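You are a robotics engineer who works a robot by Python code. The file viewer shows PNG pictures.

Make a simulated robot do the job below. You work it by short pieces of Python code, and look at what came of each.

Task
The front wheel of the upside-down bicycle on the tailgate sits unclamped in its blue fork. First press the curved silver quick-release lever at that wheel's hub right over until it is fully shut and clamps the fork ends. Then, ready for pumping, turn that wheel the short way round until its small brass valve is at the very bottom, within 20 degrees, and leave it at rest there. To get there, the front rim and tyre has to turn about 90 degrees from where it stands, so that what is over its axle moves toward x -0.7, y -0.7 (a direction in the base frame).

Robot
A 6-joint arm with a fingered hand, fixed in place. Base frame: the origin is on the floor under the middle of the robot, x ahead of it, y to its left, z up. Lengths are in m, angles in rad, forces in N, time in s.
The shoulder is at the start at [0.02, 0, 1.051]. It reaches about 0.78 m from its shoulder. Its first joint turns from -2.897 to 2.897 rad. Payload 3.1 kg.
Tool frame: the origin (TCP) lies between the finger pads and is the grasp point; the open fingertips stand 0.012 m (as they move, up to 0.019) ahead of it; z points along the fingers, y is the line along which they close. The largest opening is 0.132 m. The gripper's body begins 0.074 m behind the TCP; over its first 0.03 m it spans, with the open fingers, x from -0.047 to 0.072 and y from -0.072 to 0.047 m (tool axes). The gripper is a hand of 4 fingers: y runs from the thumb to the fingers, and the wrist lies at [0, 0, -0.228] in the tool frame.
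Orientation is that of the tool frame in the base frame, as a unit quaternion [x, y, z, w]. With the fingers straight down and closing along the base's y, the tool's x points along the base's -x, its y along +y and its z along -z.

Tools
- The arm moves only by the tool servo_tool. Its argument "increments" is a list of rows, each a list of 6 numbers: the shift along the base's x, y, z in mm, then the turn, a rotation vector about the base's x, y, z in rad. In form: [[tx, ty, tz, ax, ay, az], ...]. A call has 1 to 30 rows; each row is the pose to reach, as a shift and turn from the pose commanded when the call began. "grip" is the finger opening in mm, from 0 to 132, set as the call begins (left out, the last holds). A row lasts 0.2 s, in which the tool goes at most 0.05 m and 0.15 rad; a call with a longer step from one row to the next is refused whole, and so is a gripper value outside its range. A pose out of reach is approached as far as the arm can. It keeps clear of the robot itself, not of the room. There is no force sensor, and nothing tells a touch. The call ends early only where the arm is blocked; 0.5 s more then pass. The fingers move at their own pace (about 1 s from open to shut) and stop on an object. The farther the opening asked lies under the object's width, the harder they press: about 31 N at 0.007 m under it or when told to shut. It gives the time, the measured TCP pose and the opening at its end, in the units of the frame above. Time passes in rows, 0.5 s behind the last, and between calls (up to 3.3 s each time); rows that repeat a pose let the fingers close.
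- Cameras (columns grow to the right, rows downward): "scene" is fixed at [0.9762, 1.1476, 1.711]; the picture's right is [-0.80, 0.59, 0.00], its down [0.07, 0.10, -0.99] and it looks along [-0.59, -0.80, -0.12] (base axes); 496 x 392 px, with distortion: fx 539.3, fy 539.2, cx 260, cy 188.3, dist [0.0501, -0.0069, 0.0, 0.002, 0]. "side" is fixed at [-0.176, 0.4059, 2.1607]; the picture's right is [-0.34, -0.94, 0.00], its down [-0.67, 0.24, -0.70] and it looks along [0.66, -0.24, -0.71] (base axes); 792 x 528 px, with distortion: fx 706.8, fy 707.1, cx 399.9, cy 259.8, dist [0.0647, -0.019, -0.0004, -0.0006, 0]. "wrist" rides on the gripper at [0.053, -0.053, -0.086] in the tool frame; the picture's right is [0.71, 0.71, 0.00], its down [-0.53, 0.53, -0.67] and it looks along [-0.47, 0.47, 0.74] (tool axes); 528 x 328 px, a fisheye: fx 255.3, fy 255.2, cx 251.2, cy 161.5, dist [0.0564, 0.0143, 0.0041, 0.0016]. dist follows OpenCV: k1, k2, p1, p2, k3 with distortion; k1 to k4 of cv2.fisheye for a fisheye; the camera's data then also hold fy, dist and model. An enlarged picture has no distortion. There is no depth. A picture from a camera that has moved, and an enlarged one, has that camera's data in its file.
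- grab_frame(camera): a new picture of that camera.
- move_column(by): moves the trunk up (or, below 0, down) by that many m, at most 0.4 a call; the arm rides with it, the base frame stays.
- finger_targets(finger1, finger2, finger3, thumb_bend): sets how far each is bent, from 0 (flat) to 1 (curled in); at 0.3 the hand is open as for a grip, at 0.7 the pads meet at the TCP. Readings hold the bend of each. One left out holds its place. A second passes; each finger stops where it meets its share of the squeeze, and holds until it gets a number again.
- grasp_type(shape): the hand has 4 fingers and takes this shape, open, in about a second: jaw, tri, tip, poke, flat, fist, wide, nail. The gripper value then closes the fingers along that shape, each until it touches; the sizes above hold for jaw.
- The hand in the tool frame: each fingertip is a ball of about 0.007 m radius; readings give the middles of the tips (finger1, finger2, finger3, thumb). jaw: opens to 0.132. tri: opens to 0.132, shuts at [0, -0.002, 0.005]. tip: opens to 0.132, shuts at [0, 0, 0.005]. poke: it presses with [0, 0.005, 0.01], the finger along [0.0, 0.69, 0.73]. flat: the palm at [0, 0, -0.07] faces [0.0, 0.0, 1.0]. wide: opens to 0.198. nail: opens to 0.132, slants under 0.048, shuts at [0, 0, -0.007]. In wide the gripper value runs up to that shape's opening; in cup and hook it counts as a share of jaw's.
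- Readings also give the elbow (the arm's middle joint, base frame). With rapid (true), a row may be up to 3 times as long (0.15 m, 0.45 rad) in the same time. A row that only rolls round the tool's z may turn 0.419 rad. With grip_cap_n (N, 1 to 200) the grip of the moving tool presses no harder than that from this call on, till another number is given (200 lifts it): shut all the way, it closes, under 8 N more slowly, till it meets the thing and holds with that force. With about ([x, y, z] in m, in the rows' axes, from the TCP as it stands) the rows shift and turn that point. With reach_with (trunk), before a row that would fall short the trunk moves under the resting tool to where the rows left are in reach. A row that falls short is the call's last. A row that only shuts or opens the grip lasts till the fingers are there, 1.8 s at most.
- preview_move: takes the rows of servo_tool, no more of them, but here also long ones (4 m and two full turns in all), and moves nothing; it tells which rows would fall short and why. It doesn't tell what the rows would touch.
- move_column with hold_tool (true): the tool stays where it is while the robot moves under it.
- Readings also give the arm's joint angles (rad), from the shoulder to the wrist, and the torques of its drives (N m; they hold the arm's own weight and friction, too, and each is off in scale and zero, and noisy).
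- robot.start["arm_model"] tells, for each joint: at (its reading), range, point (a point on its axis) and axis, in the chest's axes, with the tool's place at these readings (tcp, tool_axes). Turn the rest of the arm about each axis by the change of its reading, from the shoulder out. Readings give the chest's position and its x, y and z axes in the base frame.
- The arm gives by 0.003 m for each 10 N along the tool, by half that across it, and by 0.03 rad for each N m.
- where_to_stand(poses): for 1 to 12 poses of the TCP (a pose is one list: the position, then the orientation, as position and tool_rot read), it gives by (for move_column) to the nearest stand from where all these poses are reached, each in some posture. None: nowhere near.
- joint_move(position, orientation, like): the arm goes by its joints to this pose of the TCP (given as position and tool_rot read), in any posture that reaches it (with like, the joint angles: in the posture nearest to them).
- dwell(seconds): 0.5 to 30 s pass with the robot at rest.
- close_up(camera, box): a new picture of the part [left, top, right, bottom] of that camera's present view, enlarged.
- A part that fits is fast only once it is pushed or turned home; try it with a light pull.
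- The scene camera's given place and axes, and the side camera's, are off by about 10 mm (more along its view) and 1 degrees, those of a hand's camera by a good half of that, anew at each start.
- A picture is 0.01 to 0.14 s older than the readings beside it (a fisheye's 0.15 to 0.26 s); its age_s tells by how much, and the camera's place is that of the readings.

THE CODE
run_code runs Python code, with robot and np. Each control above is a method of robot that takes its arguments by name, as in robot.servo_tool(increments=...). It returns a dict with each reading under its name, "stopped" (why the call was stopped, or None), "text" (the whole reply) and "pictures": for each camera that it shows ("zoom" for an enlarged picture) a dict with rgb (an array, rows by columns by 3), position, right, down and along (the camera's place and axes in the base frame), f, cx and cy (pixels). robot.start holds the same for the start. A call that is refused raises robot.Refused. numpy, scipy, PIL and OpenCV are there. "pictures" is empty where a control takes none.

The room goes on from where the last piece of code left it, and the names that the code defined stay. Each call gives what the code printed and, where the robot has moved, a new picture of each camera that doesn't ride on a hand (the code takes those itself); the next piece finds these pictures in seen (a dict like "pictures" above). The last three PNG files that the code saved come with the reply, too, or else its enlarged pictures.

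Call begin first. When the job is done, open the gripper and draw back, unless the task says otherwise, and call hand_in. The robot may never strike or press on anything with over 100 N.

Request:
begin()

```text
The code runs in /workdir/runs/start0.
time: 0.0
position: [0.2405, -0.059, 1.1876]
tool_rot: [0.0, 1.0, -0.001, 0.001]
grip_width: 0.1321
shape: jaw
bend: [0.3, 0.3, 0.3, 0.3]
fingertips: [[0.0718, 0.0002, 0.0046], [-0.0002, 0.0723, 0.0051], [-0.0723, -0.0001, 0.0051], [0.0004, -0.0734, 0.0052]]
joint angles: [0.269, -0.223, 0.0, 1.58, 0.0, 1.784, -1.84]
joint torques: [-0.09, -2.68, -0.02, -4.74, -0.01, 0.05, 0.01]
elbow: [-0.0074, 0.0089, 1.3256]
trunk travel left (down, up): [-0.175, 0.211]
chest position: [-0.0003, 0.0005, 1.0502]
chest axes: [[1.0, 0.0, -0.0004], [0.0, 1.0, -0.0007], [0.0004, 0.0007, 1.0]]
at 0 s; pictures: scene, side
```

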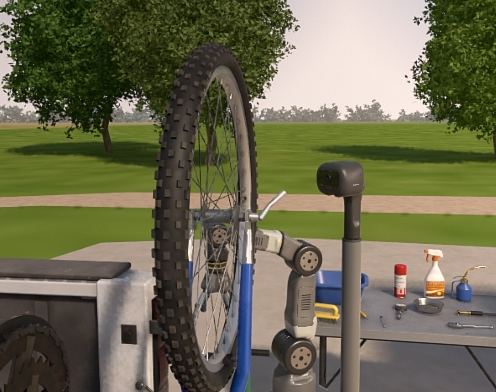

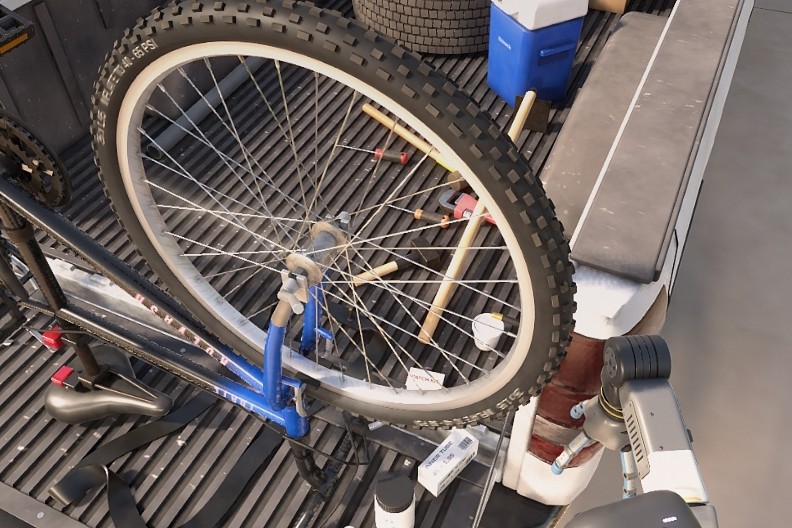

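```python
print(robot.start.keys())
print(robot.start['arm_model'])
from PIL import Image
import cv2
def sv(p,name):
    Image.fromarray(np.asarray(p['rgb']).astype(np.uint8)).save(name)
z1=robot.close_up(camera='scene',box=[180,170,300,270])['pictures']['zoom']
z2=robot.close_up(camera='side',box=[250,195,380,335])['pictures']['zoom']
for z in (z1,z2):
    print({k:(v if k!='rgb' else v.shape) for k,v in z.items()})
for k,p in robot.start['pictures'].items():
    print(k,{k:(v if k!='rgb' else v.shape) for k,v in p.items()})
sv(z1,'z1.png');sv(z2,'z2.png')
```

```text
dict_keys(['stopped', 'text', 'time', 'position', 'tool_rot', 'grip_width', 'shape', 'bend', 'fingertips', 'joint angles', 'joint torques', 'elbow', 'trunk travel left (down, up)', 'chest position', 'chest axes', 'pictures', 'arm_model'])
{'at': [0.26896, -0.2227, 0.0, 1.58005, -0.00017, 1.78425, -1.83975], 'range': [[-2.86234, 2.86234], [-1.46608, 2.05949], [0.0, 0.0], [0.03491, 2.56563], [-2.86234, 2.86234], [-2.00713, 2.00713], [-3.00197, 3.00197]], 'point': [[0.0196, -0.0006, -0.1504], [0.0196, -0.0007, 0.0007], [0.002, 0.0041, 0.0811], [-0.0074, 0.0065, 0.276], [0.0672, -0.0141, 0.3272], [0.2404, -0.0618, 0.3662], [0.2404, -0.0618, 0.2962]], 'axis': [[0.0004, 0.0007, -1.0], [0.2658, 0.964, 0.0007], [0.0, 0.0, 0.0], [0.2658, 0.964, 0.0007], [0.9421, -0.2599, 0.2121], [0.2658, 0.964, 0.0006], [0.0004, 0.0006, -1.0]], 'slides': [False, False, False, False, False, False, False], 'tcp': [0.2405, -0.0617, 0.1383], 'tool_axes': [[-1.0, 0.0, -0.0004], [0.0, 1.0, 0.0006], [0.0004, 0.0006, -1.0]]}
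{'position': array([0.9762, 1.1476, 1.711 ]), 'right': array([-0.8039,  0.5947,  0.    ]), 'down': array([ 0.0719,  0.0972, -0.9927]), 'along': array([-0.5904, -0.798 , -0.1209]), 'f': 2092.3, 'cx': 325.5, 'cy': 71.0, 'age_s': 0.1, 'rgb': (388, 496, 3)}
{'position': array([-0.176 ,  0.4059,  2.1607]), 'right': array([-0.3407, -0.9402,  0.    ]), 'down': array([-0.6711,  0.2432, -0.7003]), 'along': array([ 0.6584, -0.2386, -0.7138]), 'f': 2647.8, 'cx': 713.1, 'cy': 242.2, 'age_s': 0.058, 'rgb': (524, 792, 3)}
scene {'position': array([0.9762, 1.1476, 1.711 ]), 'right': array([-0.8039,  0.5947,  0.    ]), 'down': array([ 0.0719,  0.0972, -0.9927]), 'along': array([-0.5904, -0.798 , -0.1209]), 'f': 539.3, 'cx': 260.0, 'cy': 188.3, 'fy': 539.2, 'dist': array([ 0.0501, -0.0069,  0.    ,  0.002 ,  0.    ]), 'model': 'radial', 'age_s': 0.1, 'rgb': (392, 496, 3)}
wrist {'position': array([ 0.1865, -0.1136,  1.2737]), 'right': array([-7.063e-01,  7.079e-01,  1.000e-04]), 'down': array([0.5277, 0.5263, 0.6667]), 'along': array([ 0.4719,  0.471 , -0.7454]), 'f': 255.3, 'cx': 251.2, 'cy': 161.5, 'fy': 255.2, 'dist': array([0.0564, 0.0143, 0.0041, 0.0016]), 'model': 'fisheye', 'age_s': 0.177, 'rgb': (328, 528, 3)}
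side {'position': array([-0.176 ,  0.4059,  2.1607]), 'right': array([-0.3407, -0.9402,  0.    ]), 'down': array([-0.6711,  0.2432, -0.7003]), 'along': array([ 0.6584, -0.2386, -0.7138]), 'f': 706.8, 'cx': 399.9, 'cy': 259.8, 'fy': 707.1, 'dist': array([ 0.0647, -0.019 , -0.0004, -0.0006,  0.    ]), 'model': 'radial', 'age_s': 0.058, 'rgb': (528, 792, 3)}
at 0 s; pictures: z1.png, z2.png
```

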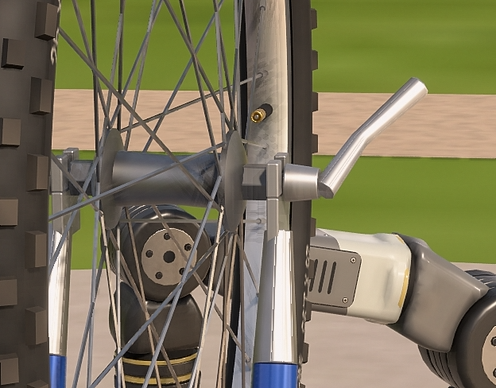

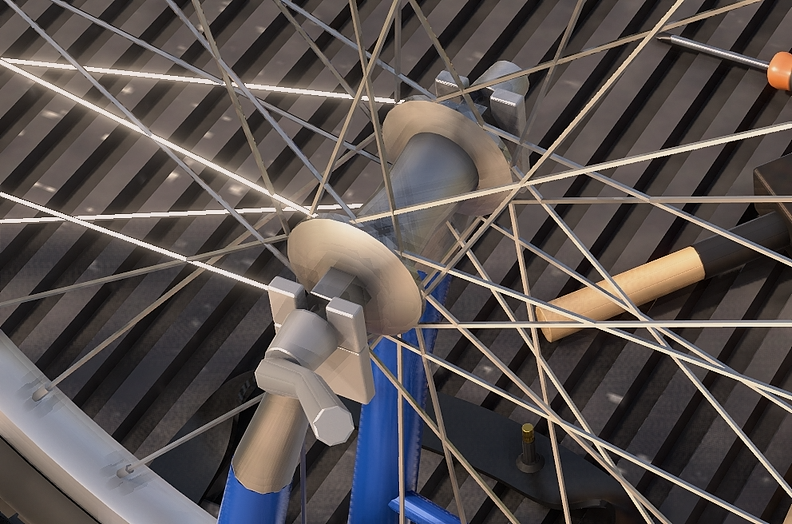

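```python
from scipy.spatial.transform import Rotation as R
np.set_printoptions(precision=4,suppress=True)
def ray(p,u,v):
    f=p['f'];fy=p.get('fy',f)
    K=np.array([[f,0,p['cx']],[0,fy,p['cy']],[0,0,1.]])
    pt=np.array([[[u,v]]],float)
    m=p.get('model')
    if m=='fisheye': x,y=cv2.fisheye.undistortPoints(pt,K,np.array(p['dist'],float))[0,0]
    elif m=='radial': x,y=cv2.undistortPoints(pt,K,np.array(p['dist'],float))[0,0]
    else: x,y=(u-p['cx'])/f,(v-p['cy'])/fy
    d=x*np.array(p['right'])+y*np.array(p['down'])+np.array(p['along'])
    return np.array(p['position']),d/np.linalg.norm(d)
def proj(p,X):
    X=np.atleast_2d(X)-np.array(p['position'])
    c=np.stack([X@p['right'],X@p['down'],X@p['along']],1)
    f=p['f'];fy=p.get('fy',f)
    K=np.array([[f,0,p['cx']],[0,fy,p['cy']],[0,0,1.]])
    m=p.get('model')
    if m=='fisheye': o=cv2.fisheye.projectPoints(c[:,None,:].copy(),np.zeros(3),np.zeros(3),K,np.array(p['dist'],float))[0][:,0]
    elif m=='radial': o=cv2.projectPoints(c,np.zeros(3),np.zeros(3),K,np.array(p['dist'],float))[0][:,0]
    else: o=np.stack([f*c[:,0]/c[:,2]+p['cx'],fy*c[:,1]/c[:,2]+p['cy']],1)
    return o
def tri(*rays):
    A=np.zeros((3,3));b=np.zeros(3)
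    for o,d in rays:
        M=np.eye(3)-np.outer(d,d);A+=M;b+=M@o
    X=np.linalg.solve(A,b)
    return X,[round(float(np.linalg.norm(np.cross(X-o,d))),4) for o,d in rays]
print('tip',tri(ray(z1,418,85),ray(z2,334,427)))
print('pivot',tri(ray(z1,325,183),ray(z2,285,378)))
print('near flange',tri(ray(z1,232,183),ray(z2,355,275)))
print('far flange',tri(ray(z1,112,180),ray(z2,447,158)))
print('near dropout top',tri(ray(z1,283,154),ray(z2,288,287)))
z3=robot.close_up(camera='side',box=[460,270,592,358])['pictures']['zoom']
z4=robot.close_up(camera='scene',box=[100,20,400,392])['pictures']['zoom']
z5=robot.close_up(camera='scene',box=[225,180,305,244])['pictures']['zoom']
sv(z3,'z3.png');sv(z4,'z4.png');sv(z5,'z5.png')
```

```text
tip (array([0.3247, 0.3412, 1.5793]), [0.0025, 0.0025])
pivot (array([0.386 , 0.3459, 1.5369]), [0.0027, 0.0027])
near flange (array([0.4202, 0.3148, 1.5371]), [0.004, 0.004])
far flange (array([0.4621, 0.2717, 1.5373]), [0.0044, 0.0044])
near dropout top (array([0.4068, 0.3384, 1.5531]), [0.0041, 0.0041])
at 0 s; pictures: z3.png, z4.png, z5.png
```

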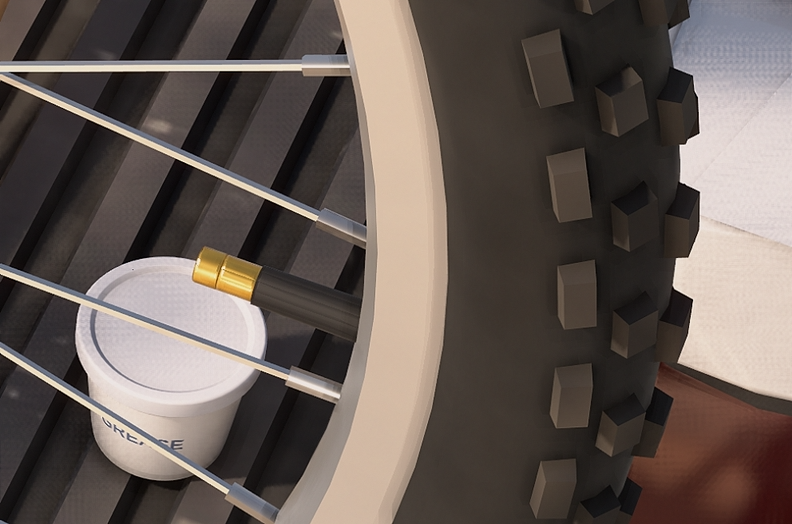

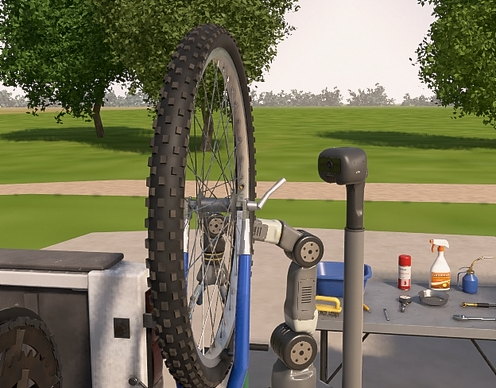

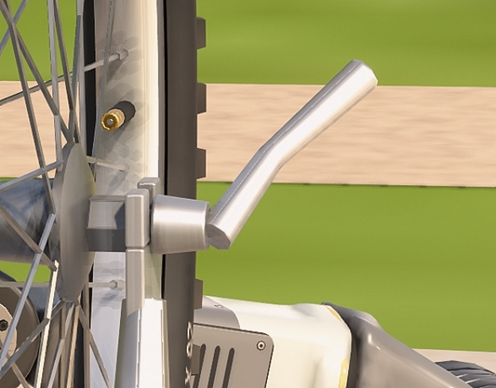

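```python
S0=robot.start['pictures']['scene'];D0=robot.start['pictures']['side']
print('valve tip',tri(ray(z5,110,122),ray(z3,198,266)))
print('head',tri(ray(S0,341,165),ray(D0,640,520)))
print('wrist top',tri(ray(z1,165,250),ray(D0,636,362)))
zs=robot.close_up(camera='side',box=[520,320,792,528])['pictures']['zoom']
zf=robot.close_up(camera='side',box=[180,290,540,528])['pictures']['zoom']
zl=robot.close_up(camera='side',box=[255,255,345,320])['pictures']['zoom']
sv(zs,'zs.png');sv(zf,'zf.png');sv(zl,'zl.png')
Image.fromarray(robot.start['pictures']['wrist']['rgb']).save('w0.png')
print(robot.start['text'])
```

```text
valve tip (array([0.2776, 0.1297, 1.5354]), [0.0036, 0.0036])
head (array([-0.0116,  0.1487,  1.6073]), [0.0101, 0.0101])
wrist top (array([ 0.2275, -0.0581,  1.4187]), [0.0062, 0.0062])
time: 0.0
position: [0.2405, -0.059, 1.1876]
tool_rot: [0.0, 1.0, -0.001, 0.001]
grip_width: 0.1321
shape: jaw
bend: [0.3, 0.3, 0.3, 0.3]
fingertips: [[0.0718, 0.0002, 0.0046], [-0.0002, 0.0723, 0.0051], [-0.0723, -0.0001, 0.0051], [0.0004, -0.0734, 0.0052]]
joint angles: [0.269, -0.223, 0.0, 1.58, 0.0, 1.784, -1.84]
joint torques: [-0.09, -2.68, -0.02, -4.74, -0.01, 0.05, 0.01]
elbow: [-0.0074, 0.0089, 1.3256]
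trunk travel left (down, up): [-0.175, 0.211]
chest position: [-0.0003, 0.0005, 1.0502]
chest axes: [[1.0, 0.0, -0.0004], [0.0, 1.0, -0.0007], [0.0004, 0.0007, 1.0]]
at 0 s; pictures: zf.png, zl.png, w0.png
```

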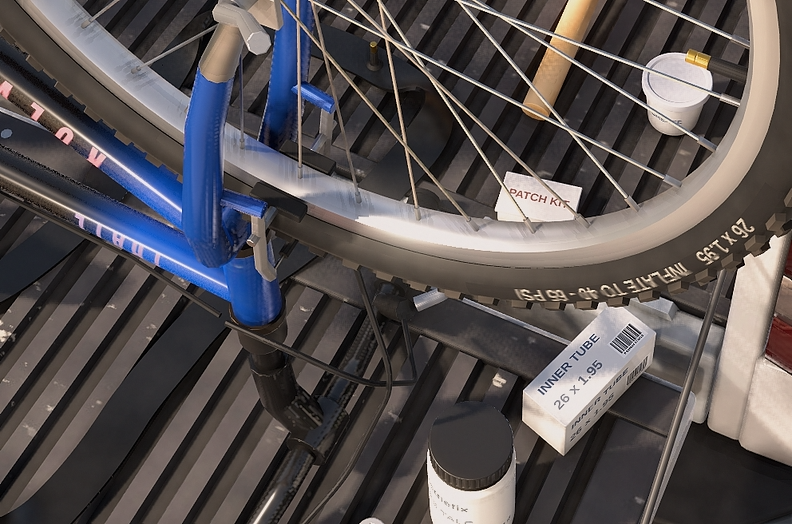

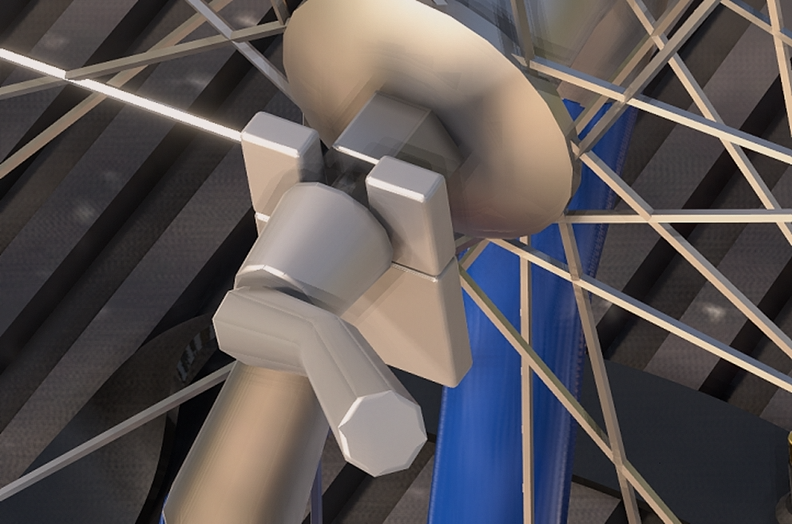

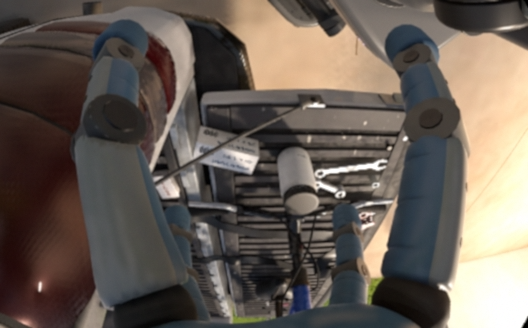

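View /workdir/runs/start0/zs.png

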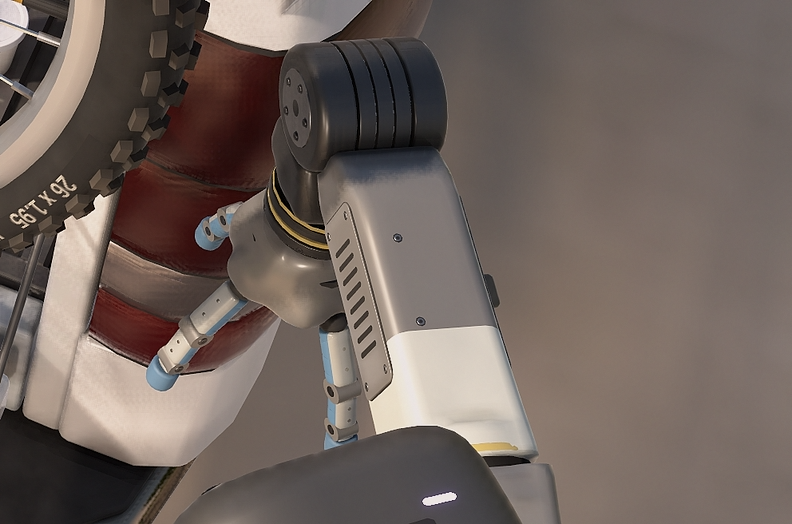

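```python
from scipy.optimize import least_squares
AM=robot.start['arm_model']
at=np.array(AM['at']);PT=np.array(AM['point']);AX=np.array(AM['axis']);RG=np.array(AM['range'])
T0=np.array(AM['tcp']);R0=np.array(AM['tool_axes']).T
def fk(q,cz=1.0502):
    Rm=np.eye(3);t=np.zeros(3);pts=[]
    for i in range(7):
        pts.append(Rm@PT[i]+t)
        if i==2: continue
        Ri=R.from_rotvec(AX[i]/np.linalg.norm(AX[i])*(q[i]-at[i])).as_matrix()
        t=t+Rm@(PT[i]-Ri@PT[i]);Rm=Rm@Ri
    c=np.array([0,0,cz])
    return Rm@T0+t+c,Rm@R0,np.array(pts)+c
idx=[0,1,3,4,5,6]
def ik(p,Rt,q0,cz):
    def f(x):
        q=np.zeros(7);q[idx]=x
        a,b,_=fk(q,cz)
        return np.r_[(a-p),0.2*R.from_matrix(b@Rt.T).as_rotvec()]
    x0=np.clip(np.array(q0)[idx],RG[idx,0]+1e-3,RG[idx,1]-1e-3)
    s=least_squares(f,x0,bounds=(RG[idx,0],RG[idx,1]))
    q=np.zeros(7);q[idx]=s.x
    return q,np.linalg.norm(s.fun)
print(fk(at))
# rim inner edge in side picture
rimpts=[(143,122),(160,82),(200,58),(262,54),(330,68),(400,106),(460,165),(503,236),(521,300),(515,345),(490,375)]
a0=np.array([-0.7071,0.7071,0]);C0=np.array([0.441,0.293,1.537])
for uv in rimpts:
    o,d=ray(D0,*uv);s=((C0+0.008*a0-o)@a0)/(d@a0);X=o+s*d
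    print(uv,X,np.linalg.norm(X-C0))
for uv in [(92,130),(125,32),(340,12),(480,102),(545,185),(575,290),(562,360),(520,408),(430,432)]:
    o,d=ray(D0,*uv);s=((C0-o)@a0)/(d@a0);X=o+s*d
    print('tyre',uv,X,np.linalg.norm(X-C0))
for uv in [(351,240),(351,390),(341,178)]:
    o,d=ray(S0,*uv)
    print(uv,[o+d*s for s in (1.4,1.45,1.5)])
print('head2',tri(ray(S0,328,163),ray(D0,620,500)))
```

```text
(array([ 0.2405, -0.0617,  1.1885]), array([[-1.    ,  0.    ,  0.0004],
       [ 0.    ,  1.    ,  0.0006],
       [-0.0004,  0.0006, -1.    ]]), array([[ 0.0196, -0.0006,  0.8998],
       [ 0.0196, -0.0007,  1.0509],
       [ 0.002 ,  0.0041,  1.1313],
       [-0.0074,  0.0065,  1.3262],
       [ 0.0672, -0.0141,  1.3774],
       [ 0.2404, -0.0618,  1.4164],
       [ 0.2404, -0.0618,  1.3464]]))
(143, 122) [0.5866 0.4499 1.6758] 0.2550708847227783
(160, 82) [0.5554 0.4187 1.7406] 0.2651542904226728
(200, 58) [0.5104 0.3738 1.7852] 0.27006446573443604
(262, 54) [0.4553 0.3186 1.8089] 0.27344779811202424
(330, 68) [0.4023 0.2656 1.8129] 0.27999555788336544
(400, 106) [0.3514 0.2147 1.792 ] 0.28143368865968227
(460, 165) [0.3069 0.1702 1.7444] 0.2757684765034566
(503, 236) [0.2709 0.1342 1.672 ] 0.26902136186589704
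(521, 300) [0.2502 0.1135 1.5893] 0.26714559798482407
(515, 345) [0.2484 0.1117 1.5124] 0.26567679732011346
(490, 375) [0.2649 0.1282 1.4395] 0.26011788072230685
tyre (92, 130) [0.6639 0.5159 1.6284] 0.3281379386311012
tyre (125, 32) [0.5876 0.4396 1.7858] 0.3239029096157531
tyre (340, 12) [0.4008 0.2528 1.8658] 0.33366333519845903
tyre (480, 102) [0.3047 0.1567 1.8119] 0.3357591567571711
tyre (545, 185) [0.2552 0.1072 1.7422] 0.33331914328373813
tyre (575, 290) [0.2199 0.0719 1.6212] 0.3238022811241283
tyre (562, 360) [0.2159 0.0679 1.5052] 0.3199323505162714
tyre (520, 408) [0.2403 0.0923 1.3835] 0.32266566300258104
tyre (430, 432) [0.3252 0.1772 1.24  ] 0.33918483520525167
(351, 240) [array([-0.0117,  0.201 ,  1.4143]), array([-0.047 ,  0.1672,  1.4037]), array([-0.0823,  0.1334,  1.3931])]
(351, 390) [array([0.0711, 0.2882, 1.0768]), array([0.0387, 0.2575, 1.0542]), array([0.0064, 0.2268, 1.0315])]
(341, 178) [array([-0.0098,  0.1638,  1.5698]), array([-0.045 ,  0.1286,  1.5648]), array([-0.0802,  0.0935,  1.5598])]
head2 (array([0.0164, 0.1445, 1.6076]), [0.0015, 0.0015])
at 0 s; pictures: none, as the robot has not moved
```

```python
def show(r):
    for k in ['stopped','time','position','tool_rot','grip_width','shape','bend','fingertips','joint angles','joint torques','elbow','chest position','trunk travel left (down, up)']:
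        if k in r: print(k,':',r[k])
r=robot.grasp_type(shape='fist');show(r)
r=robot.servo_tool(increments=[[-15,4,0,0,0,0],[-30,8,0,0,0,0],[-40,11,0,0,0,0]]);show(r)
print(r['pictures'].keys())
r=robot.move_column(by=-0.05);show(r)
w=robot.grab_frame(camera='wrist')['pictures']['wrist'];sv(w,'w.png')
```

```text
stopped : None
time : 1.6
position : [0.2405, -0.0591, 1.1878]
tool_rot : [0.0, 1.0, -0.001, 0.001]
grip_width : 0.0
shape : fist
bend : [0.75, 0.72, 0.75, 0.78]
fingertips : [[0.0022, 0.0008, -0.0029], [-0.0001, 0.0078, 0.0], [-0.0028, 0.0001, -0.0033], [-0.0002, 0.0061, -0.0132]]
joint angles : [0.269, -0.222, 0.0, 1.58, -0.002, 1.785, -1.84]
joint torques : [0.04, -2.5, -0.01, -4.87, -0.03, 0.03, 0.01]
elbow : [-0.0074, 0.0089, 1.3256]
chest position : [-0.0003, 0.0005, 1.0502]
trunk travel left (down, up) : [-0.175, 0.211]
stopped : None
time : 3.3
position : [0.2013, -0.0498, 1.1882]
tool_rot : [0.0, 1.0, -0.001, 0.001]
grip_width : 0.0
shape : fist
bend : [0.78, 0.76, 0.78, 0.94]
fingertips : [[0.0038, 0.0003, -0.0109], [0.0002, 0.0065, -0.0099], [-0.0039, 0.0001, -0.0114], [0.0007, 0.0062, -0.0219]]
joint angles : [0.272, -0.365, 0.0, 1.691, 0.0, 1.815, -1.843]
joint torques : [0.26, -1.39, 0.06, -5.0, 0.02, 0.11, -0.03]
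elbow : [-0.0427, 0.0164, 1.3194]
chest position : [-0.0004, 0.0005, 1.0502]
trunk travel left (down, up) : [-0.175, 0.211]
dict_keys([])
stopped : None
time : 4.5
position : [0.2012, -0.0488, 1.1399]
tool_rot : [0.0, 1.0, -0.001, 0.001]
grip_width : 0.0
shape : fist
bend : [0.78, 0.77, 0.78, 0.95]
fingertips : [[0.0038, 0.0003, -0.0109], [0.0003, 0.0058, -0.0111], [-0.0038, 0.0, -0.0122], [0.0007, 0.0062, -0.0219]]
joint angles : [0.269, -0.365, 0.0, 1.691, -0.002, 1.815, -1.841]
joint torques : [0.18, -1.62, 0.05, -4.66, 0.02, -0.03, -0.02]
elbow : [-0.0437, 0.0186, 1.2684]
chest position : [0.0005, 0.0009, 0.9994]
trunk travel left (down, up) : [-0.125, 0.261]
at 5 s; pictures: scene, side, w.png
```

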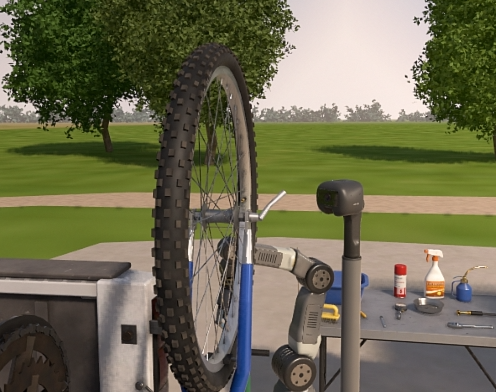

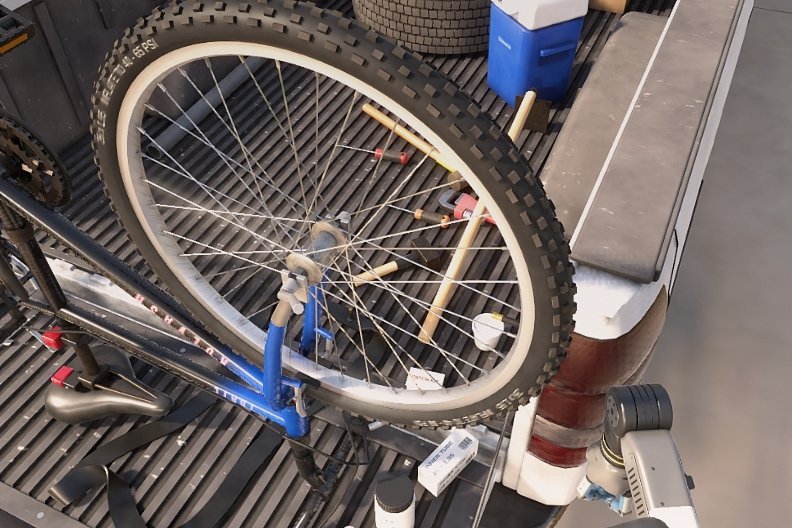

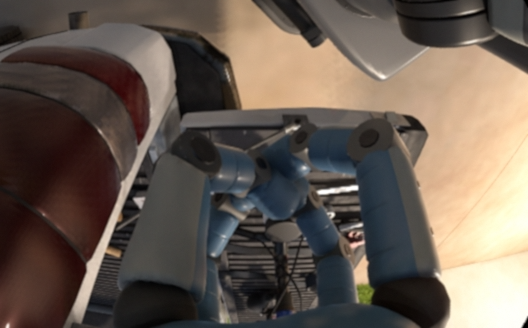

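```python
W0=robot.start['pictures']['wrist']
print('talc lid',tri(ray(D0,394,491),ray(W0,302,199)))
print('tube box',tri(ray(D0,445,455),ray(W0,229,148)))
print('headtube',tri(ray(D0,297,430),ray(W0,302,288)))
# stay cable : plane from side camera, intersect with wrist rays
o1,d1=ray(D0,513,412);o2,d2=ray(D0,478,527);n=np.cross(d1,d2)
for uv in [(310,103),(250,132),(200,158),(160,183)]:
    o,d=ray(W0,*uv);s=((o1-o)@n)/(d@n);print('cable',uv,o+s*d)
# bed wall top corner
for uv in [(572,262),(655,282),(628,14)]:
    o,d=ray(D0,*uv);print(uv,[o+d*(z-o[2])/d[2] for z in (1.3,1.35,1.4)])
o,d=ray(S0,130,263);print([o+d*s for s in (1.2,1.3,1.4,1.5)])
print(proj(W0,[[0.38,0.0,1.2],[0.4,0.05,1.2]]))
```

```text
talc lid (array([0.382 , 0.2142, 0.9691]), [0.0027, 0.0027])
tube box (array([0.4544, 0.0807, 0.877 ]), [0.0094, 0.0094])
headtube (array([0.4966, 0.3517, 1.0755]), [0.0006, 0.0006])
cable (310, 103) [0.2662 0.1145 0.8735]
cable (250, 132) [0.3442 0.0413 0.9603]
cable (200, 158) [ 0.3931 -0.0048  1.0172]
cable (160, 183) [ 0.4253 -0.0357  1.0634]
(572, 262) [array([ 0.5136, -0.1543,  1.3   ]), array([ 0.4735, -0.1218,  1.35  ]), array([ 0.4334, -0.0892,  1.4   ])]
(655, 282) [array([ 0.427 , -0.2585,  1.3   ]), array([ 0.392 , -0.2199,  1.35  ]), array([ 0.3569, -0.1813,  1.4   ])]
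(628, 14) [array([ 1.2416, -0.7238,  1.3   ]), array([ 1.1593, -0.6582,  1.35  ]), array([ 1.0769, -0.5926,  1.4   ])]
[array([0.5286, 0.0749, 1.4126]), array([ 0.4913, -0.0144,  1.3878]), array([ 0.454 , -0.1038,  1.3629]), array([ 0.4166, -0.1932,  1.338 ])]
[[185.8067 292.5188]
 [216.5636 309.5609]]
at 5 s; pictures: none, as the robot has not moved
```

```python
ST={}
def upd(r):
    ST['p']=np.array(r['position']);ST['R']=R.from_quat(r['tool_rot']);ST['q']=np.array(r['joint angles']);ST['cz']=r['chest position'][2];ST['r']=r
    return r
r=upd(robot.move_column(by=-0.11));show(r)
def wheel_dist(X,C=C0,a=a0):
    d=np.atleast_2d(X)-C;ax=d@a;rad=np.linalg.norm(d-np.outer(ax,a),axis=1)
    tor=np.hypot(rad-0.307,ax)-0.03
    disc=np.where(rad<0.307,np.abs(ax)-0.032,1)
    return np.minimum(tor,disc)
def clear(q,cz):
    p,Rt,pts=fk(q,cz)
    out={}
    for nm,A,B,rad in [('upper',pts[1],pts[3],0.05),('fore',pts[4],pts[5],0.045),('wrist',pts[5],p-0.08*Rt[:,2],0.048),('fing',p-0.08*Rt[:,2],p-0.03*Rt[:,2],0.044)]:
        X=A+np.linspace(0,1,12)[:,None]*(B-A);out[nm]=round(float(wheel_dist(X).min()-rad),3)
    out['cam']=round(float(wheel_dist(p+Rt@[0.053,-0.053,-0.095])[0]-0.03),3)
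    return out
for az in (-15,0,10,20,30,40,50,60):
    q=ST['q'].copy();q[0]=-np.radians(az);print(az,fk(q,ST['cz'])[0],clear(q,ST['cz']))
S=np.array([0.0196,-0.0006,0])
rows=[]
for k in range(1,17):
    th=np.radians(75)*k/16
    d=R.from_rotvec([0,0,th]).apply(ST['p']-S)+S-ST['p']
    rows.append(list(d*1000)+[0,0,th])
print(robot.preview_move(increments=rows)['text'])
```

```text
stopped : None
time : 6.4
position : [0.2003, -0.0499, 1.0295]
tool_rot : [0.0, 1.0, -0.001, 0.001]
grip_width : 0.0
shape : fist
bend : [0.78, 0.77, 0.78, 0.95]
fingertips : [[0.0035, 0.0005, -0.0115], [0.0003, 0.0058, -0.0111], [-0.0038, 0.0, -0.0122], [0.0007, 0.0062, -0.0219]]
joint angles : [0.274, -0.365, 0.0, 1.691, 0.0, 1.815, -1.845]
joint torques : [0.01, -1.54, 0.13, -4.48, 0.01, -0.05, 0.0]
elbow : [-0.044, 0.0195, 1.1582]
chest position : [0.0, 0.0011, 0.89]
trunk travel left (down, up) : [-0.015, 0.371]
-15 [ 0.2008 -0.0493  1.0296] {'upper': 0.301, 'fore': 0.129, 'wrist': 0.126, 'fing': 0.222, 'cam': 0.279}
0 [ 0.2072 -0.0007  1.0296] {'upper': 0.308, 'fore': 0.09, 'wrist': 0.087, 'fing': 0.19, 'cam': 0.246}
10 [0.2043 0.0318 1.0296] {'upper': 0.311, 'fore': 0.069, 'wrist': 0.066, 'fing': 0.173, 'cam': 0.226}
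20 [0.1958 0.0634 1.0296] {'upper': 0.312, 'fore': 0.056, 'wrist': 0.053, 'fing': 0.163, 'cam': 0.207}
30 [0.182  0.0931 1.0297] {'upper': 0.312, 'fore': 0.053, 'wrist': 0.05, 'fing': 0.159, 'cam': 0.192}
40 [0.1632 0.1199 1.0297] {'upper': 0.311, 'fore': 0.064, 'wrist': 0.061, 'fing': 0.164, 'cam': 0.182}
50 [0.1401 0.143  1.0297] {'upper': 0.308, 'fore': 0.083, 'wrist': 0.08, 'fing': 0.176, 'cam': 0.177}
60 [0.1133 0.1618 1.0297] {'upper': 0.304, 'fore': 0.11, 'wrist': 0.107, 'fing': 0.194, 'cam': 0.179}
every row is in reach
fingertips at the last pose, as now bent (base frame): [[0.114, 0.157, 1.04], [0.109, 0.163, 1.039], [0.116, 0.165, 1.04], [0.109, 0.163, 1.05]]
at 6 s; pictures: scene, side
```

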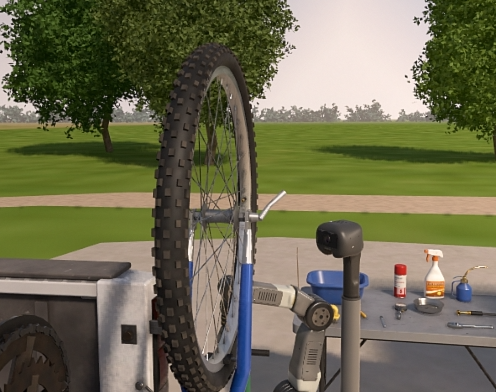

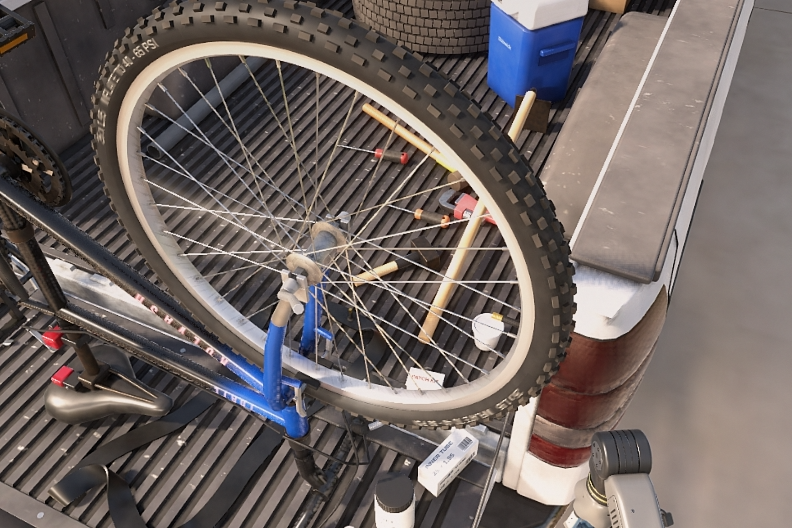

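```python
r=upd(robot.servo_tool(increments=rows));show(r)
w=robot.grab_frame(camera='wrist')['pictures']['wrist'];sv(w,'w.png')
```

```text
stopped : None
time : 10.1
position : [0.1131, 0.1618, 1.0279]
tool_rot : [-0.609, 0.793, 0.001, -0.001]
grip_width : 0.0
shape : fist
bend : [0.78, 0.77, 0.79, 1.0]
fingertips : [[0.0054, 0.0, -0.0123], [0.0004, 0.0075, -0.012], [-0.0043, -0.0003, -0.0132], [0.0001, 0.0082, -0.0226]]
joint angles : [-1.04, -0.374, 0.0, 1.702, 0.002, 1.813, -1.84]
joint torques : [-0.28, -1.41, 0.03, -4.39, 0.04, 0.08, 0.03]
elbow : [-0.0155, -0.0588, 1.1601]
chest position : [0.0, 0.0013, 0.8901]
trunk travel left (down, up) : [-0.015, 0.371]
at 10 s; pictures: scene, side, w.png
```

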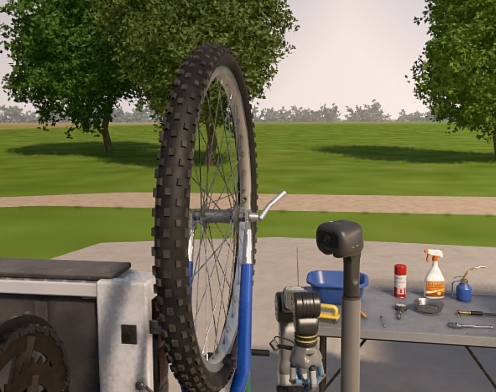

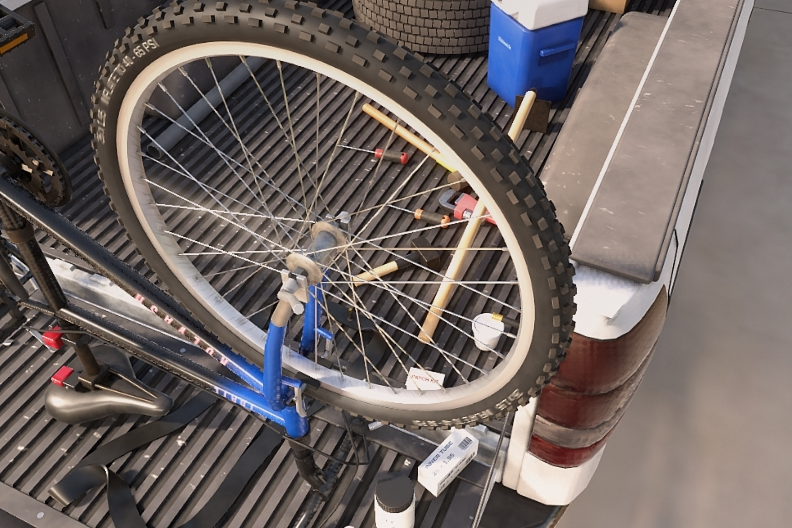

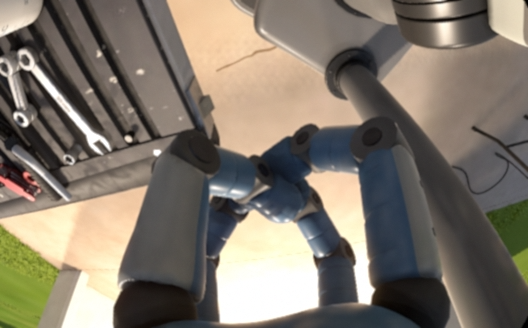

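```python
def unit(v): v=np.array(v,float);return v/np.linalg.norm(v)
def mkR(z,y):
    z=unit(z);y=unit(np.array(y)-z*(np.array(y)@z));return R.from_matrix(np.stack([np.cross(y,z),y,z],1))
CMD={'p':np.array([0.1133,0.1618,1.0297]),'R':R.from_rotvec([0,0,np.radians(75)])*R.from_quat([0,1,0,0])}
def path(p1,R1,p0=None,R0_=None,step=0.025,astep=0.1,wrist=False):
    p0=CMD['p'] if p0 is None else p0;R0_=CMD['R'] if R0_ is None else R0_
    rv=(R1*R0_.inv()).as_rotvec();off=np.array([0,0,-0.228 if wrist else 0])
    w0=p0+R0_.apply(off);w1=p1+R1.apply(off)
    n=int(max(1,np.ceil((np.linalg.norm(w1-w0)+(0.228*np.linalg.norm(rv) if wrist else 0))/step),np.ceil(np.linalg.norm(rv)/astep)))
    out=[]
    for k in range(1,n+1):
        Rk=R.from_rotvec(rv*k/n)*R0_;out.append((w0+(w1-w0)*k/n-Rk.apply(off),Rk))
    return out
def check(P,q=None,cz=None,every=1):
    q=ST['q'] if q is None else q;cz=ST['cz'] if cz is None else cz
    for i,(p,Rk) in enumerate(P):
        q,e=ik(p,Rk.as_matrix(),q,cz)
        if i%every==0 or i==len(P)-1: print(i,p.round(3),q[idx].round(2),round(e,4),clear(q,cz))
    return q
def torows(P):
    return [list(map(float,np.r_[(p-CMD['p'])*1000,(Rk*CMD['R'].inv()).as_rotvec()])) for p,Rk in P]
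def go(P,**kw):
    for i in range(0,len(P),30):
        Q=P[i:i+30]
        r=upd(robot.servo_tool(increments=torows(Q),**kw))
        e=np.linalg.norm(ST['p']-Q[-1][0])
        if r['stopped'] or e>0.02:
            print('STOP',r['text']);CMD['p']=ST['p'].copy();CMD['R']=ST['R'];return r
        CMD['p'],CMD['R']=Q[-1][0].copy(),Q[-1][1]
    print('pos',ST['p'],'err mm',((ST['p']-CMD['p'])*1000).round(1),'rot err',(ST['R']*CMD['R'].inv()).as_rotvec().round(3),'q',ST['q'][idx],'tau',np.array(r['joint torques'])[idx],'cz',ST['cz'])
    return r
def col(by,hold=False):
    cz=ST['cz'];r=upd(robot.move_column(by=by,hold_tool=True) if hold else robot.move_column(by=by))
    if not hold: CMD['p']=CMD['p']+[0,0,by]
    print(r['stopped'],ST['p'],CMD['p'],ST['cz']);return r
Pv=np.array([0.386,0.346,1.537]);r0=unit([-0.527,-0.527,0.667]);h0=np.cross(a0,r0);print(h0)
zt=unit([0.88,-0.05,0.47]);Rw=mkR(zt,0.68*h0+0.73*a0)
pv=np.array([0.355,0.345,1.555])-0.10*zt+0.03*a0
print(pv,pv-0.228*zt)
dz=0.30
P1=path(np.array([0.11,0.26,1.06]),CMD['R'])
P2=path(pv-[0,0,dz],Rw,*P1[-1],wrist=True,step=0.035)
q=check(P1+P2,every=2)
for z in (0.1,0.2,0.3): print(clear(q,ST['cz']+z))
print(robot.preview_move(increments=torows(P1+P2)[:30])['text'],len(P1+P2))
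```

```text
[0.4716 0.4716 0.7452]
[0.2457 0.3712 1.5079] [0.0448 0.3826 1.4007]
0 [0.113 0.181 1.036] [-1.1  -0.3   1.62 -0.    1.82 -1.78] 0.0 {'upper': 0.287, 'fore': 0.112, 'wrist': 0.109, 'fing': 0.191, 'cam': 0.171}
2 [0.111 0.221 1.048] [-1.18 -0.16  1.44  0.    1.86 -1.7 ] 0.0 {'upper': 0.258, 'fore': 0.123, 'wrist': 0.12, 'fing': 0.19, 'cam': 0.16}
4 [0.11 0.26 1.06] [-1.24 -0.    1.23  0.    1.91 -1.64] 0.0 {'upper': 0.235, 'fore': 0.137, 'wrist': 0.139, 'fing': 0.194, 'cam': 0.155}
6 [0.13  0.3   1.049] [-1.26 -0.    1.29 -0.07  1.69 -1.54] 0.0 {'upper': 0.235, 'fore': 0.147, 'wrist': 0.151, 'fing': 0.202, 'cam': 0.167}
8 [0.153 0.337 1.045] [-1.29  0.01  1.34 -0.15  1.48 -1.42] 0.0 {'upper': 0.235, 'fore': 0.157, 'wrist': 0.163, 'fing': 0.207, 'cam': 0.177}
10 [0.176 0.37  1.048] [-1.32  0.02  1.38 -0.27  1.29 -1.28] 0.0 {'upper': 0.234, 'fore': 0.166, 'wrist': 0.175, 'fing': 0.209, 'cam': 0.186}
12 [0.198 0.397 1.056] [-1.34  0.03  1.42 -0.42  1.12 -1.1 ] 0.0 {'upper': 0.234, 'fore': 0.175, 'wrist': 0.188, 'fing': 0.21, 'cam': 0.192}
14 [0.22  0.418 1.07 ] [-1.36  0.05  1.45 -0.61  0.98 -0.88] 0.0 {'upper': 0.233, 'fore': 0.184, 'wrist': 0.199, 'fing': 0.208, 'cam': 0.196}
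16 [0.239 0.433 1.087] [-1.38  0.07  1.48 -0.85  0.9  -0.61] 0.0 {'upper': 0.232, 'fore': 0.191, 'wrist': 0.201, 'fing': 0.205, 'cam': 0.199}
18 [0.254 0.442 1.107] [-1.4   0.1   1.5  -1.12  0.87 -0.31] 0.0 {'upper': 0.231, 'fore': 0.198, 'wrist': 0.197, 'fing': 0.195, 'cam': 0.201}
20 [0.266 0.443 1.128] [-1.42  0.13  1.52 -1.38  0.92 -0.02] 0.0 {'upper': 0.23, 'fore': 0.204, 'wrist': 0.192, 'fing': 0.184, 'cam': 0.202}
22 [0.273 0.439 1.15 ] [-1.44  0.16  1.53 -1.6   1.02  0.23] 0.0 {'upper': 0.23, 'fore': 0.209, 'wrist': 0.187, 'fing': 0.173, 'cam': 0.202}
24 [0.274 0.428 1.17 ] [-1.46  0.19  1.54 -1.77  1.15  0.44] 0.0 {'upper': 0.231, 'fore': 0.215, 'wrist': 0.183, 'fing': 0.162, 'cam': 0.202}
26 [0.27  0.413 1.187] [-1.47  0.23  1.55 -1.89  1.32  0.6 ] 0.0 {'upper': 0.232, 'fore': 0.222, 'wrist': 0.181, 'fing': 0.154, 'cam': 0.202}
28 [0.261 0.394 1.2  ] [-1.49  0.27  1.55 -1.98  1.5   0.74] 0.0 {'upper': 0.233, 'fore': 0.229, 'wrist': 0.18, 'fing': 0.148, 'cam': 0.204}
30 [0.246 0.371 1.208] [-1.5   0.31  1.54 -2.05  1.69  0.85] 0.0 {'upper': 0.236, 'fore': 0.237, 'wrist': 0.181, 'fing': 0.145, 'cam': 0.207}
{'upper': 0.184, 'fore': 0.194, 'wrist': 0.166, 'fing': 0.137, 'cam': 0.167}
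{'upper': 0.147, 'fore': 0.169, 'wrist': 0.166, 'fing': 0.137, 'cam': 0.159}
{'upper': 0.127, 'fore': 0.158, 'wrist': 0.166, 'fing': 0.137, 'cam': 0.159}
every row is in reach
fingertips at the last pose, as now bent (base frame): [[0.245, 0.384, 1.193], [0.243, 0.388, 1.201], [0.242, 0.38, 1.2], [0.233, 0.389, 1.197]] 31
at 10 s; pictures: scene, side
```

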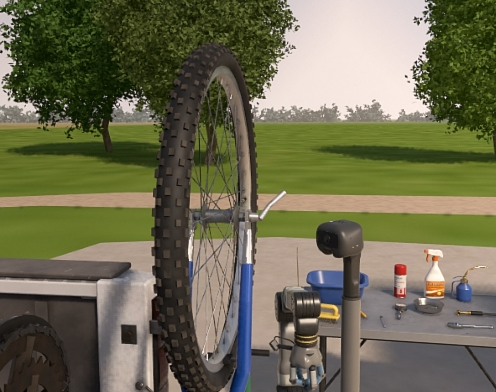

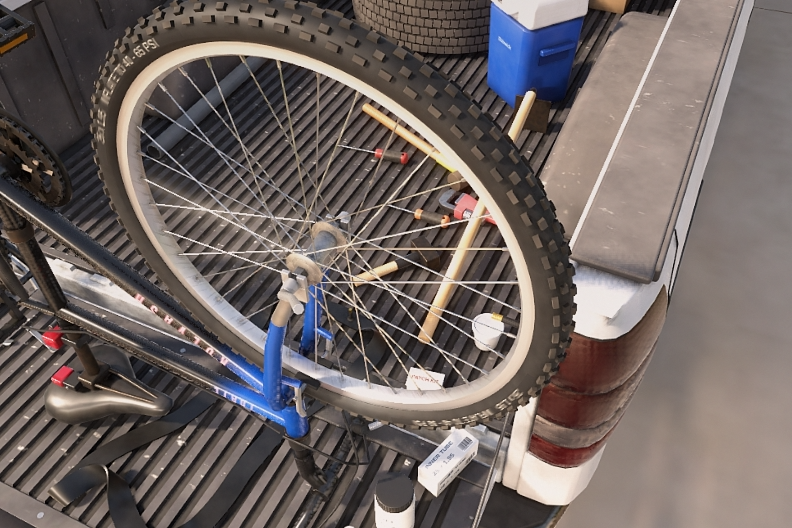

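```python
go(path(np.array([0.12,0.26,1.06]),CMD['R']))
col(0.2)
zt=unit([0.80,0.17,0.57]);Rw=mkR(zt,0.68*h0+0.73*a0)
pv=np.array([0.29,0.355,1.47])
P2=path(pv-[0,0,0.1],Rw,wrist=True,step=0.035)
q=check(P2,every=4)
print(robot.preview_move(increments=torows(P2)[:30])['text'],len(P2))
```

```text
pos [0.1211 0.2596 1.0578] err mm [ 1.1 -0.4 -2.2] rot err [-0.001  0.004  0.001] q [-1.196  0.002  1.232  0.003  1.909 -1.682] tau [ 0.43 -4.98 -4.26  0.05 -0.06 -0.04] cz 0.8901
None [0.1216 0.2601 1.2575] [0.12 0.26 1.26] 1.0878
0 [0.131 0.28  1.251] [-1.21  0.    1.26 -0.02  1.79 -1.64] 0.0 {'upper': 0.144, 'fore': 0.094, 'wrist': 0.126, 'fing': 0.134, 'cam': 0.077}
4 [0.181 0.351 1.234] [-1.23 -0.02  1.44 -0.15  1.28 -1.47] 0.0 {'upper': 0.148, 'fore': 0.099, 'wrist': 0.133, 'fing': 0.145, 'cam': 0.093}
8 [0.229 0.404 1.245] [-1.24 -0.02  1.59 -0.42  0.83 -1.15] 0.0 {'upper': 0.149, 'fore': 0.105, 'wrist': 0.141, 'fing': 0.15, 'cam': 0.103}
12 [0.27  0.432 1.275] [-1.26 -0.    1.72 -1.07  0.55 -0.43] 0.0 {'upper': 0.146, 'fore': 0.111, 'wrist': 0.142, 'fing': 0.144, 'cam': 0.106}
16 [0.296 0.431 1.314] [-1.27  0.04  1.82 -1.89  0.69  0.47] 0.0 {'upper': 0.142, 'fore': 0.116, 'wrist': 0.133, 'fing': 0.129, 'cam': 0.104}
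20 [0.303 0.404 1.35 ] [-1.29  0.1   1.89 -2.23  1.09  0.92] 0.0 {'upper': 0.136, 'fore': 0.121, 'wrist': 0.12, 'fing': 0.109, 'cam': 0.097}
24 [0.29  0.355 1.37 ] [-1.3   0.18  1.95 -2.33  1.55  1.17] 0.0 {'upper': 0.131, 'fore': 0.128, 'wrist': 0.106, 'fing': 0.088, 'cam': 0.089}
every row is in reach
fingertips at the last pose, as now bent (base frame): [[0.282, 0.355, 1.357], [0.278, 0.358, 1.363], [0.277, 0.349, 1.363], [0.268, 0.358, 1.358]] 25
at 15 s; pictures: scene, side
```

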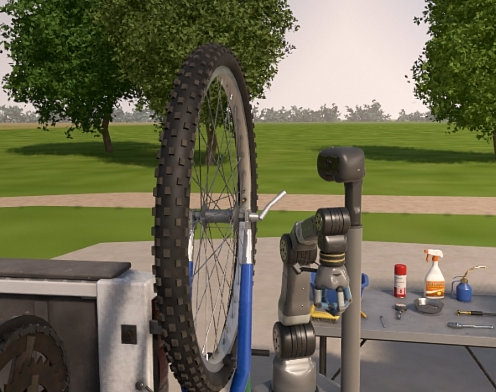

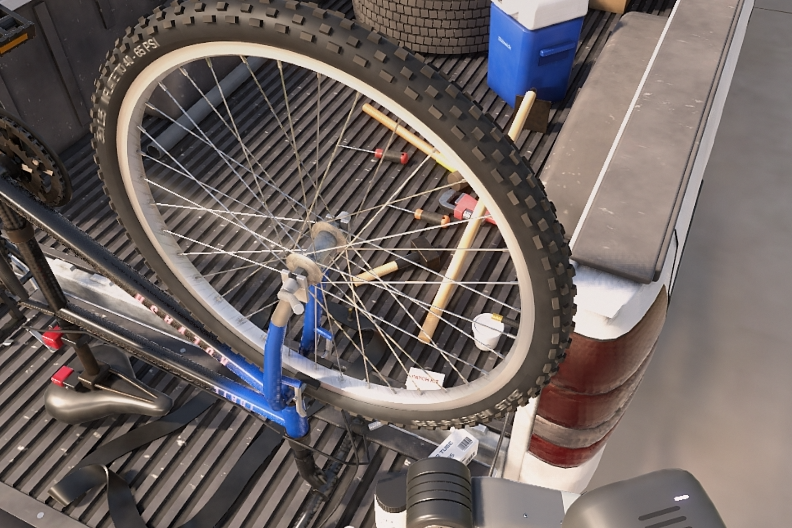

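```python
go(P2)
r=upd(robot.grasp_type(shape='jaw'))
def wr(name=None):
    w=robot.grab_frame(camera='wrist')['pictures']['wrist']
    if name: Image.fromarray(w['rgb']).resize((1056,656),Image.LANCZOS).save(name)
    return w
wA=wr('wA.png')
print(proj(wA,[Pv,[0.3247,0.3412,1.5793],C0]))
```

```text
pos [0.2917 0.3557 1.3671] err mm [ 1.7  0.7 -2.9] rot err [-0.002 -0.004  0.003] q [-1.297  0.168  1.965 -2.332  1.553  1.185] tau [ 0.01 -6.11 -5.07 -0.43  0.51 -0.02] cz 1.0878
[[205.4309 107.9904]
 [197.3357 166.3882]
 [164.1756  64.1843]]
at 21 s; pictures: scene, side, wA.png
```

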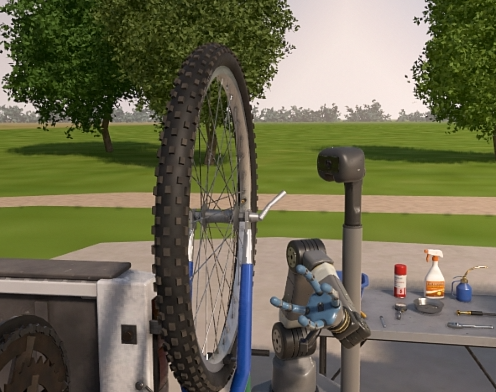

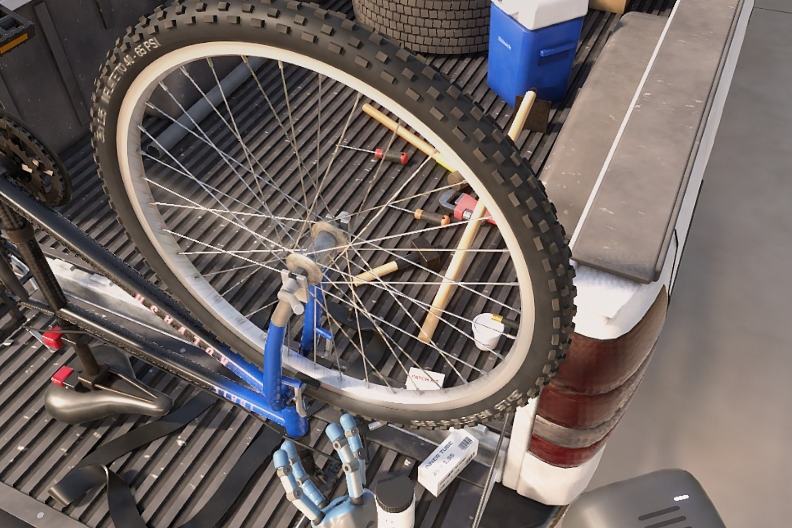

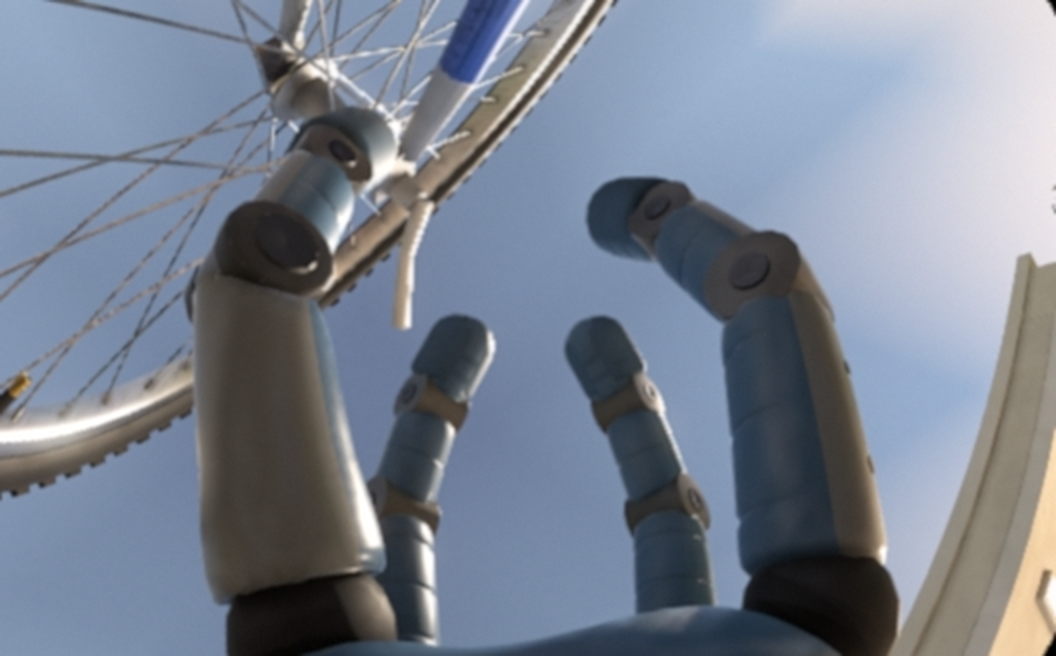

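```python
col(0.1)
robot.dwell(seconds=0.5)
def wz(X,half=60,name=None,cam='wrist'):
    w=robot.grab_frame(camera=cam)['pictures'][cam]
    H,Wd=w['rgb'].shape[:2]
    u,v=proj(w,X)[0];hh=half*H/Wd
    u=np.clip(u,half,Wd-half);v=np.clip(v,hh,H-hh)
    z=robot.close_up(camera=cam,box=[int(u-half),int(v-hh),int(u+half),int(v+hh)])['pictures']['zoom']
    if name:
        s=2 if cam!='side' else 1
        Image.fromarray(z['rgb']).resize((z['rgb'].shape[1]*s,z['rgb'].shape[0]*s),Image.LANCZOS).save(name)
    return z
Lm=np.array([0.36,0.343,1.555])
wB=wr('wB.png');zB=wz(Lm,120,'zB.png')
print({k:(v if k!='rgb' else v.shape) for k,v in zB.items()})
print(proj(zB,[Pv,[0.3247,0.3412,1.5793],C0])*2)
```

```text
None [0.2928 0.3545 1.4651] [0.29  0.355 1.47 ] 1.1894
{'position': array([0.2669, 0.3255, 1.3598]), 'right': array([-0.0209,  0.9647, -0.2625]), 'down': array([-0.9805,  0.0315,  0.1938]), 'along': array([0.1953, 0.2614, 0.9452]), 'f': 468.0, 'cx': 372.6, 'cy': 410.2, 'age_s': 0.177, 'rgb': (528, 528, 3)}
[[605.6993 430.0248]
 [561.7453 763.1168]
 [349.906  154.0916]]
at 24 s; pictures: scene, side, wB.png, zB.png
```

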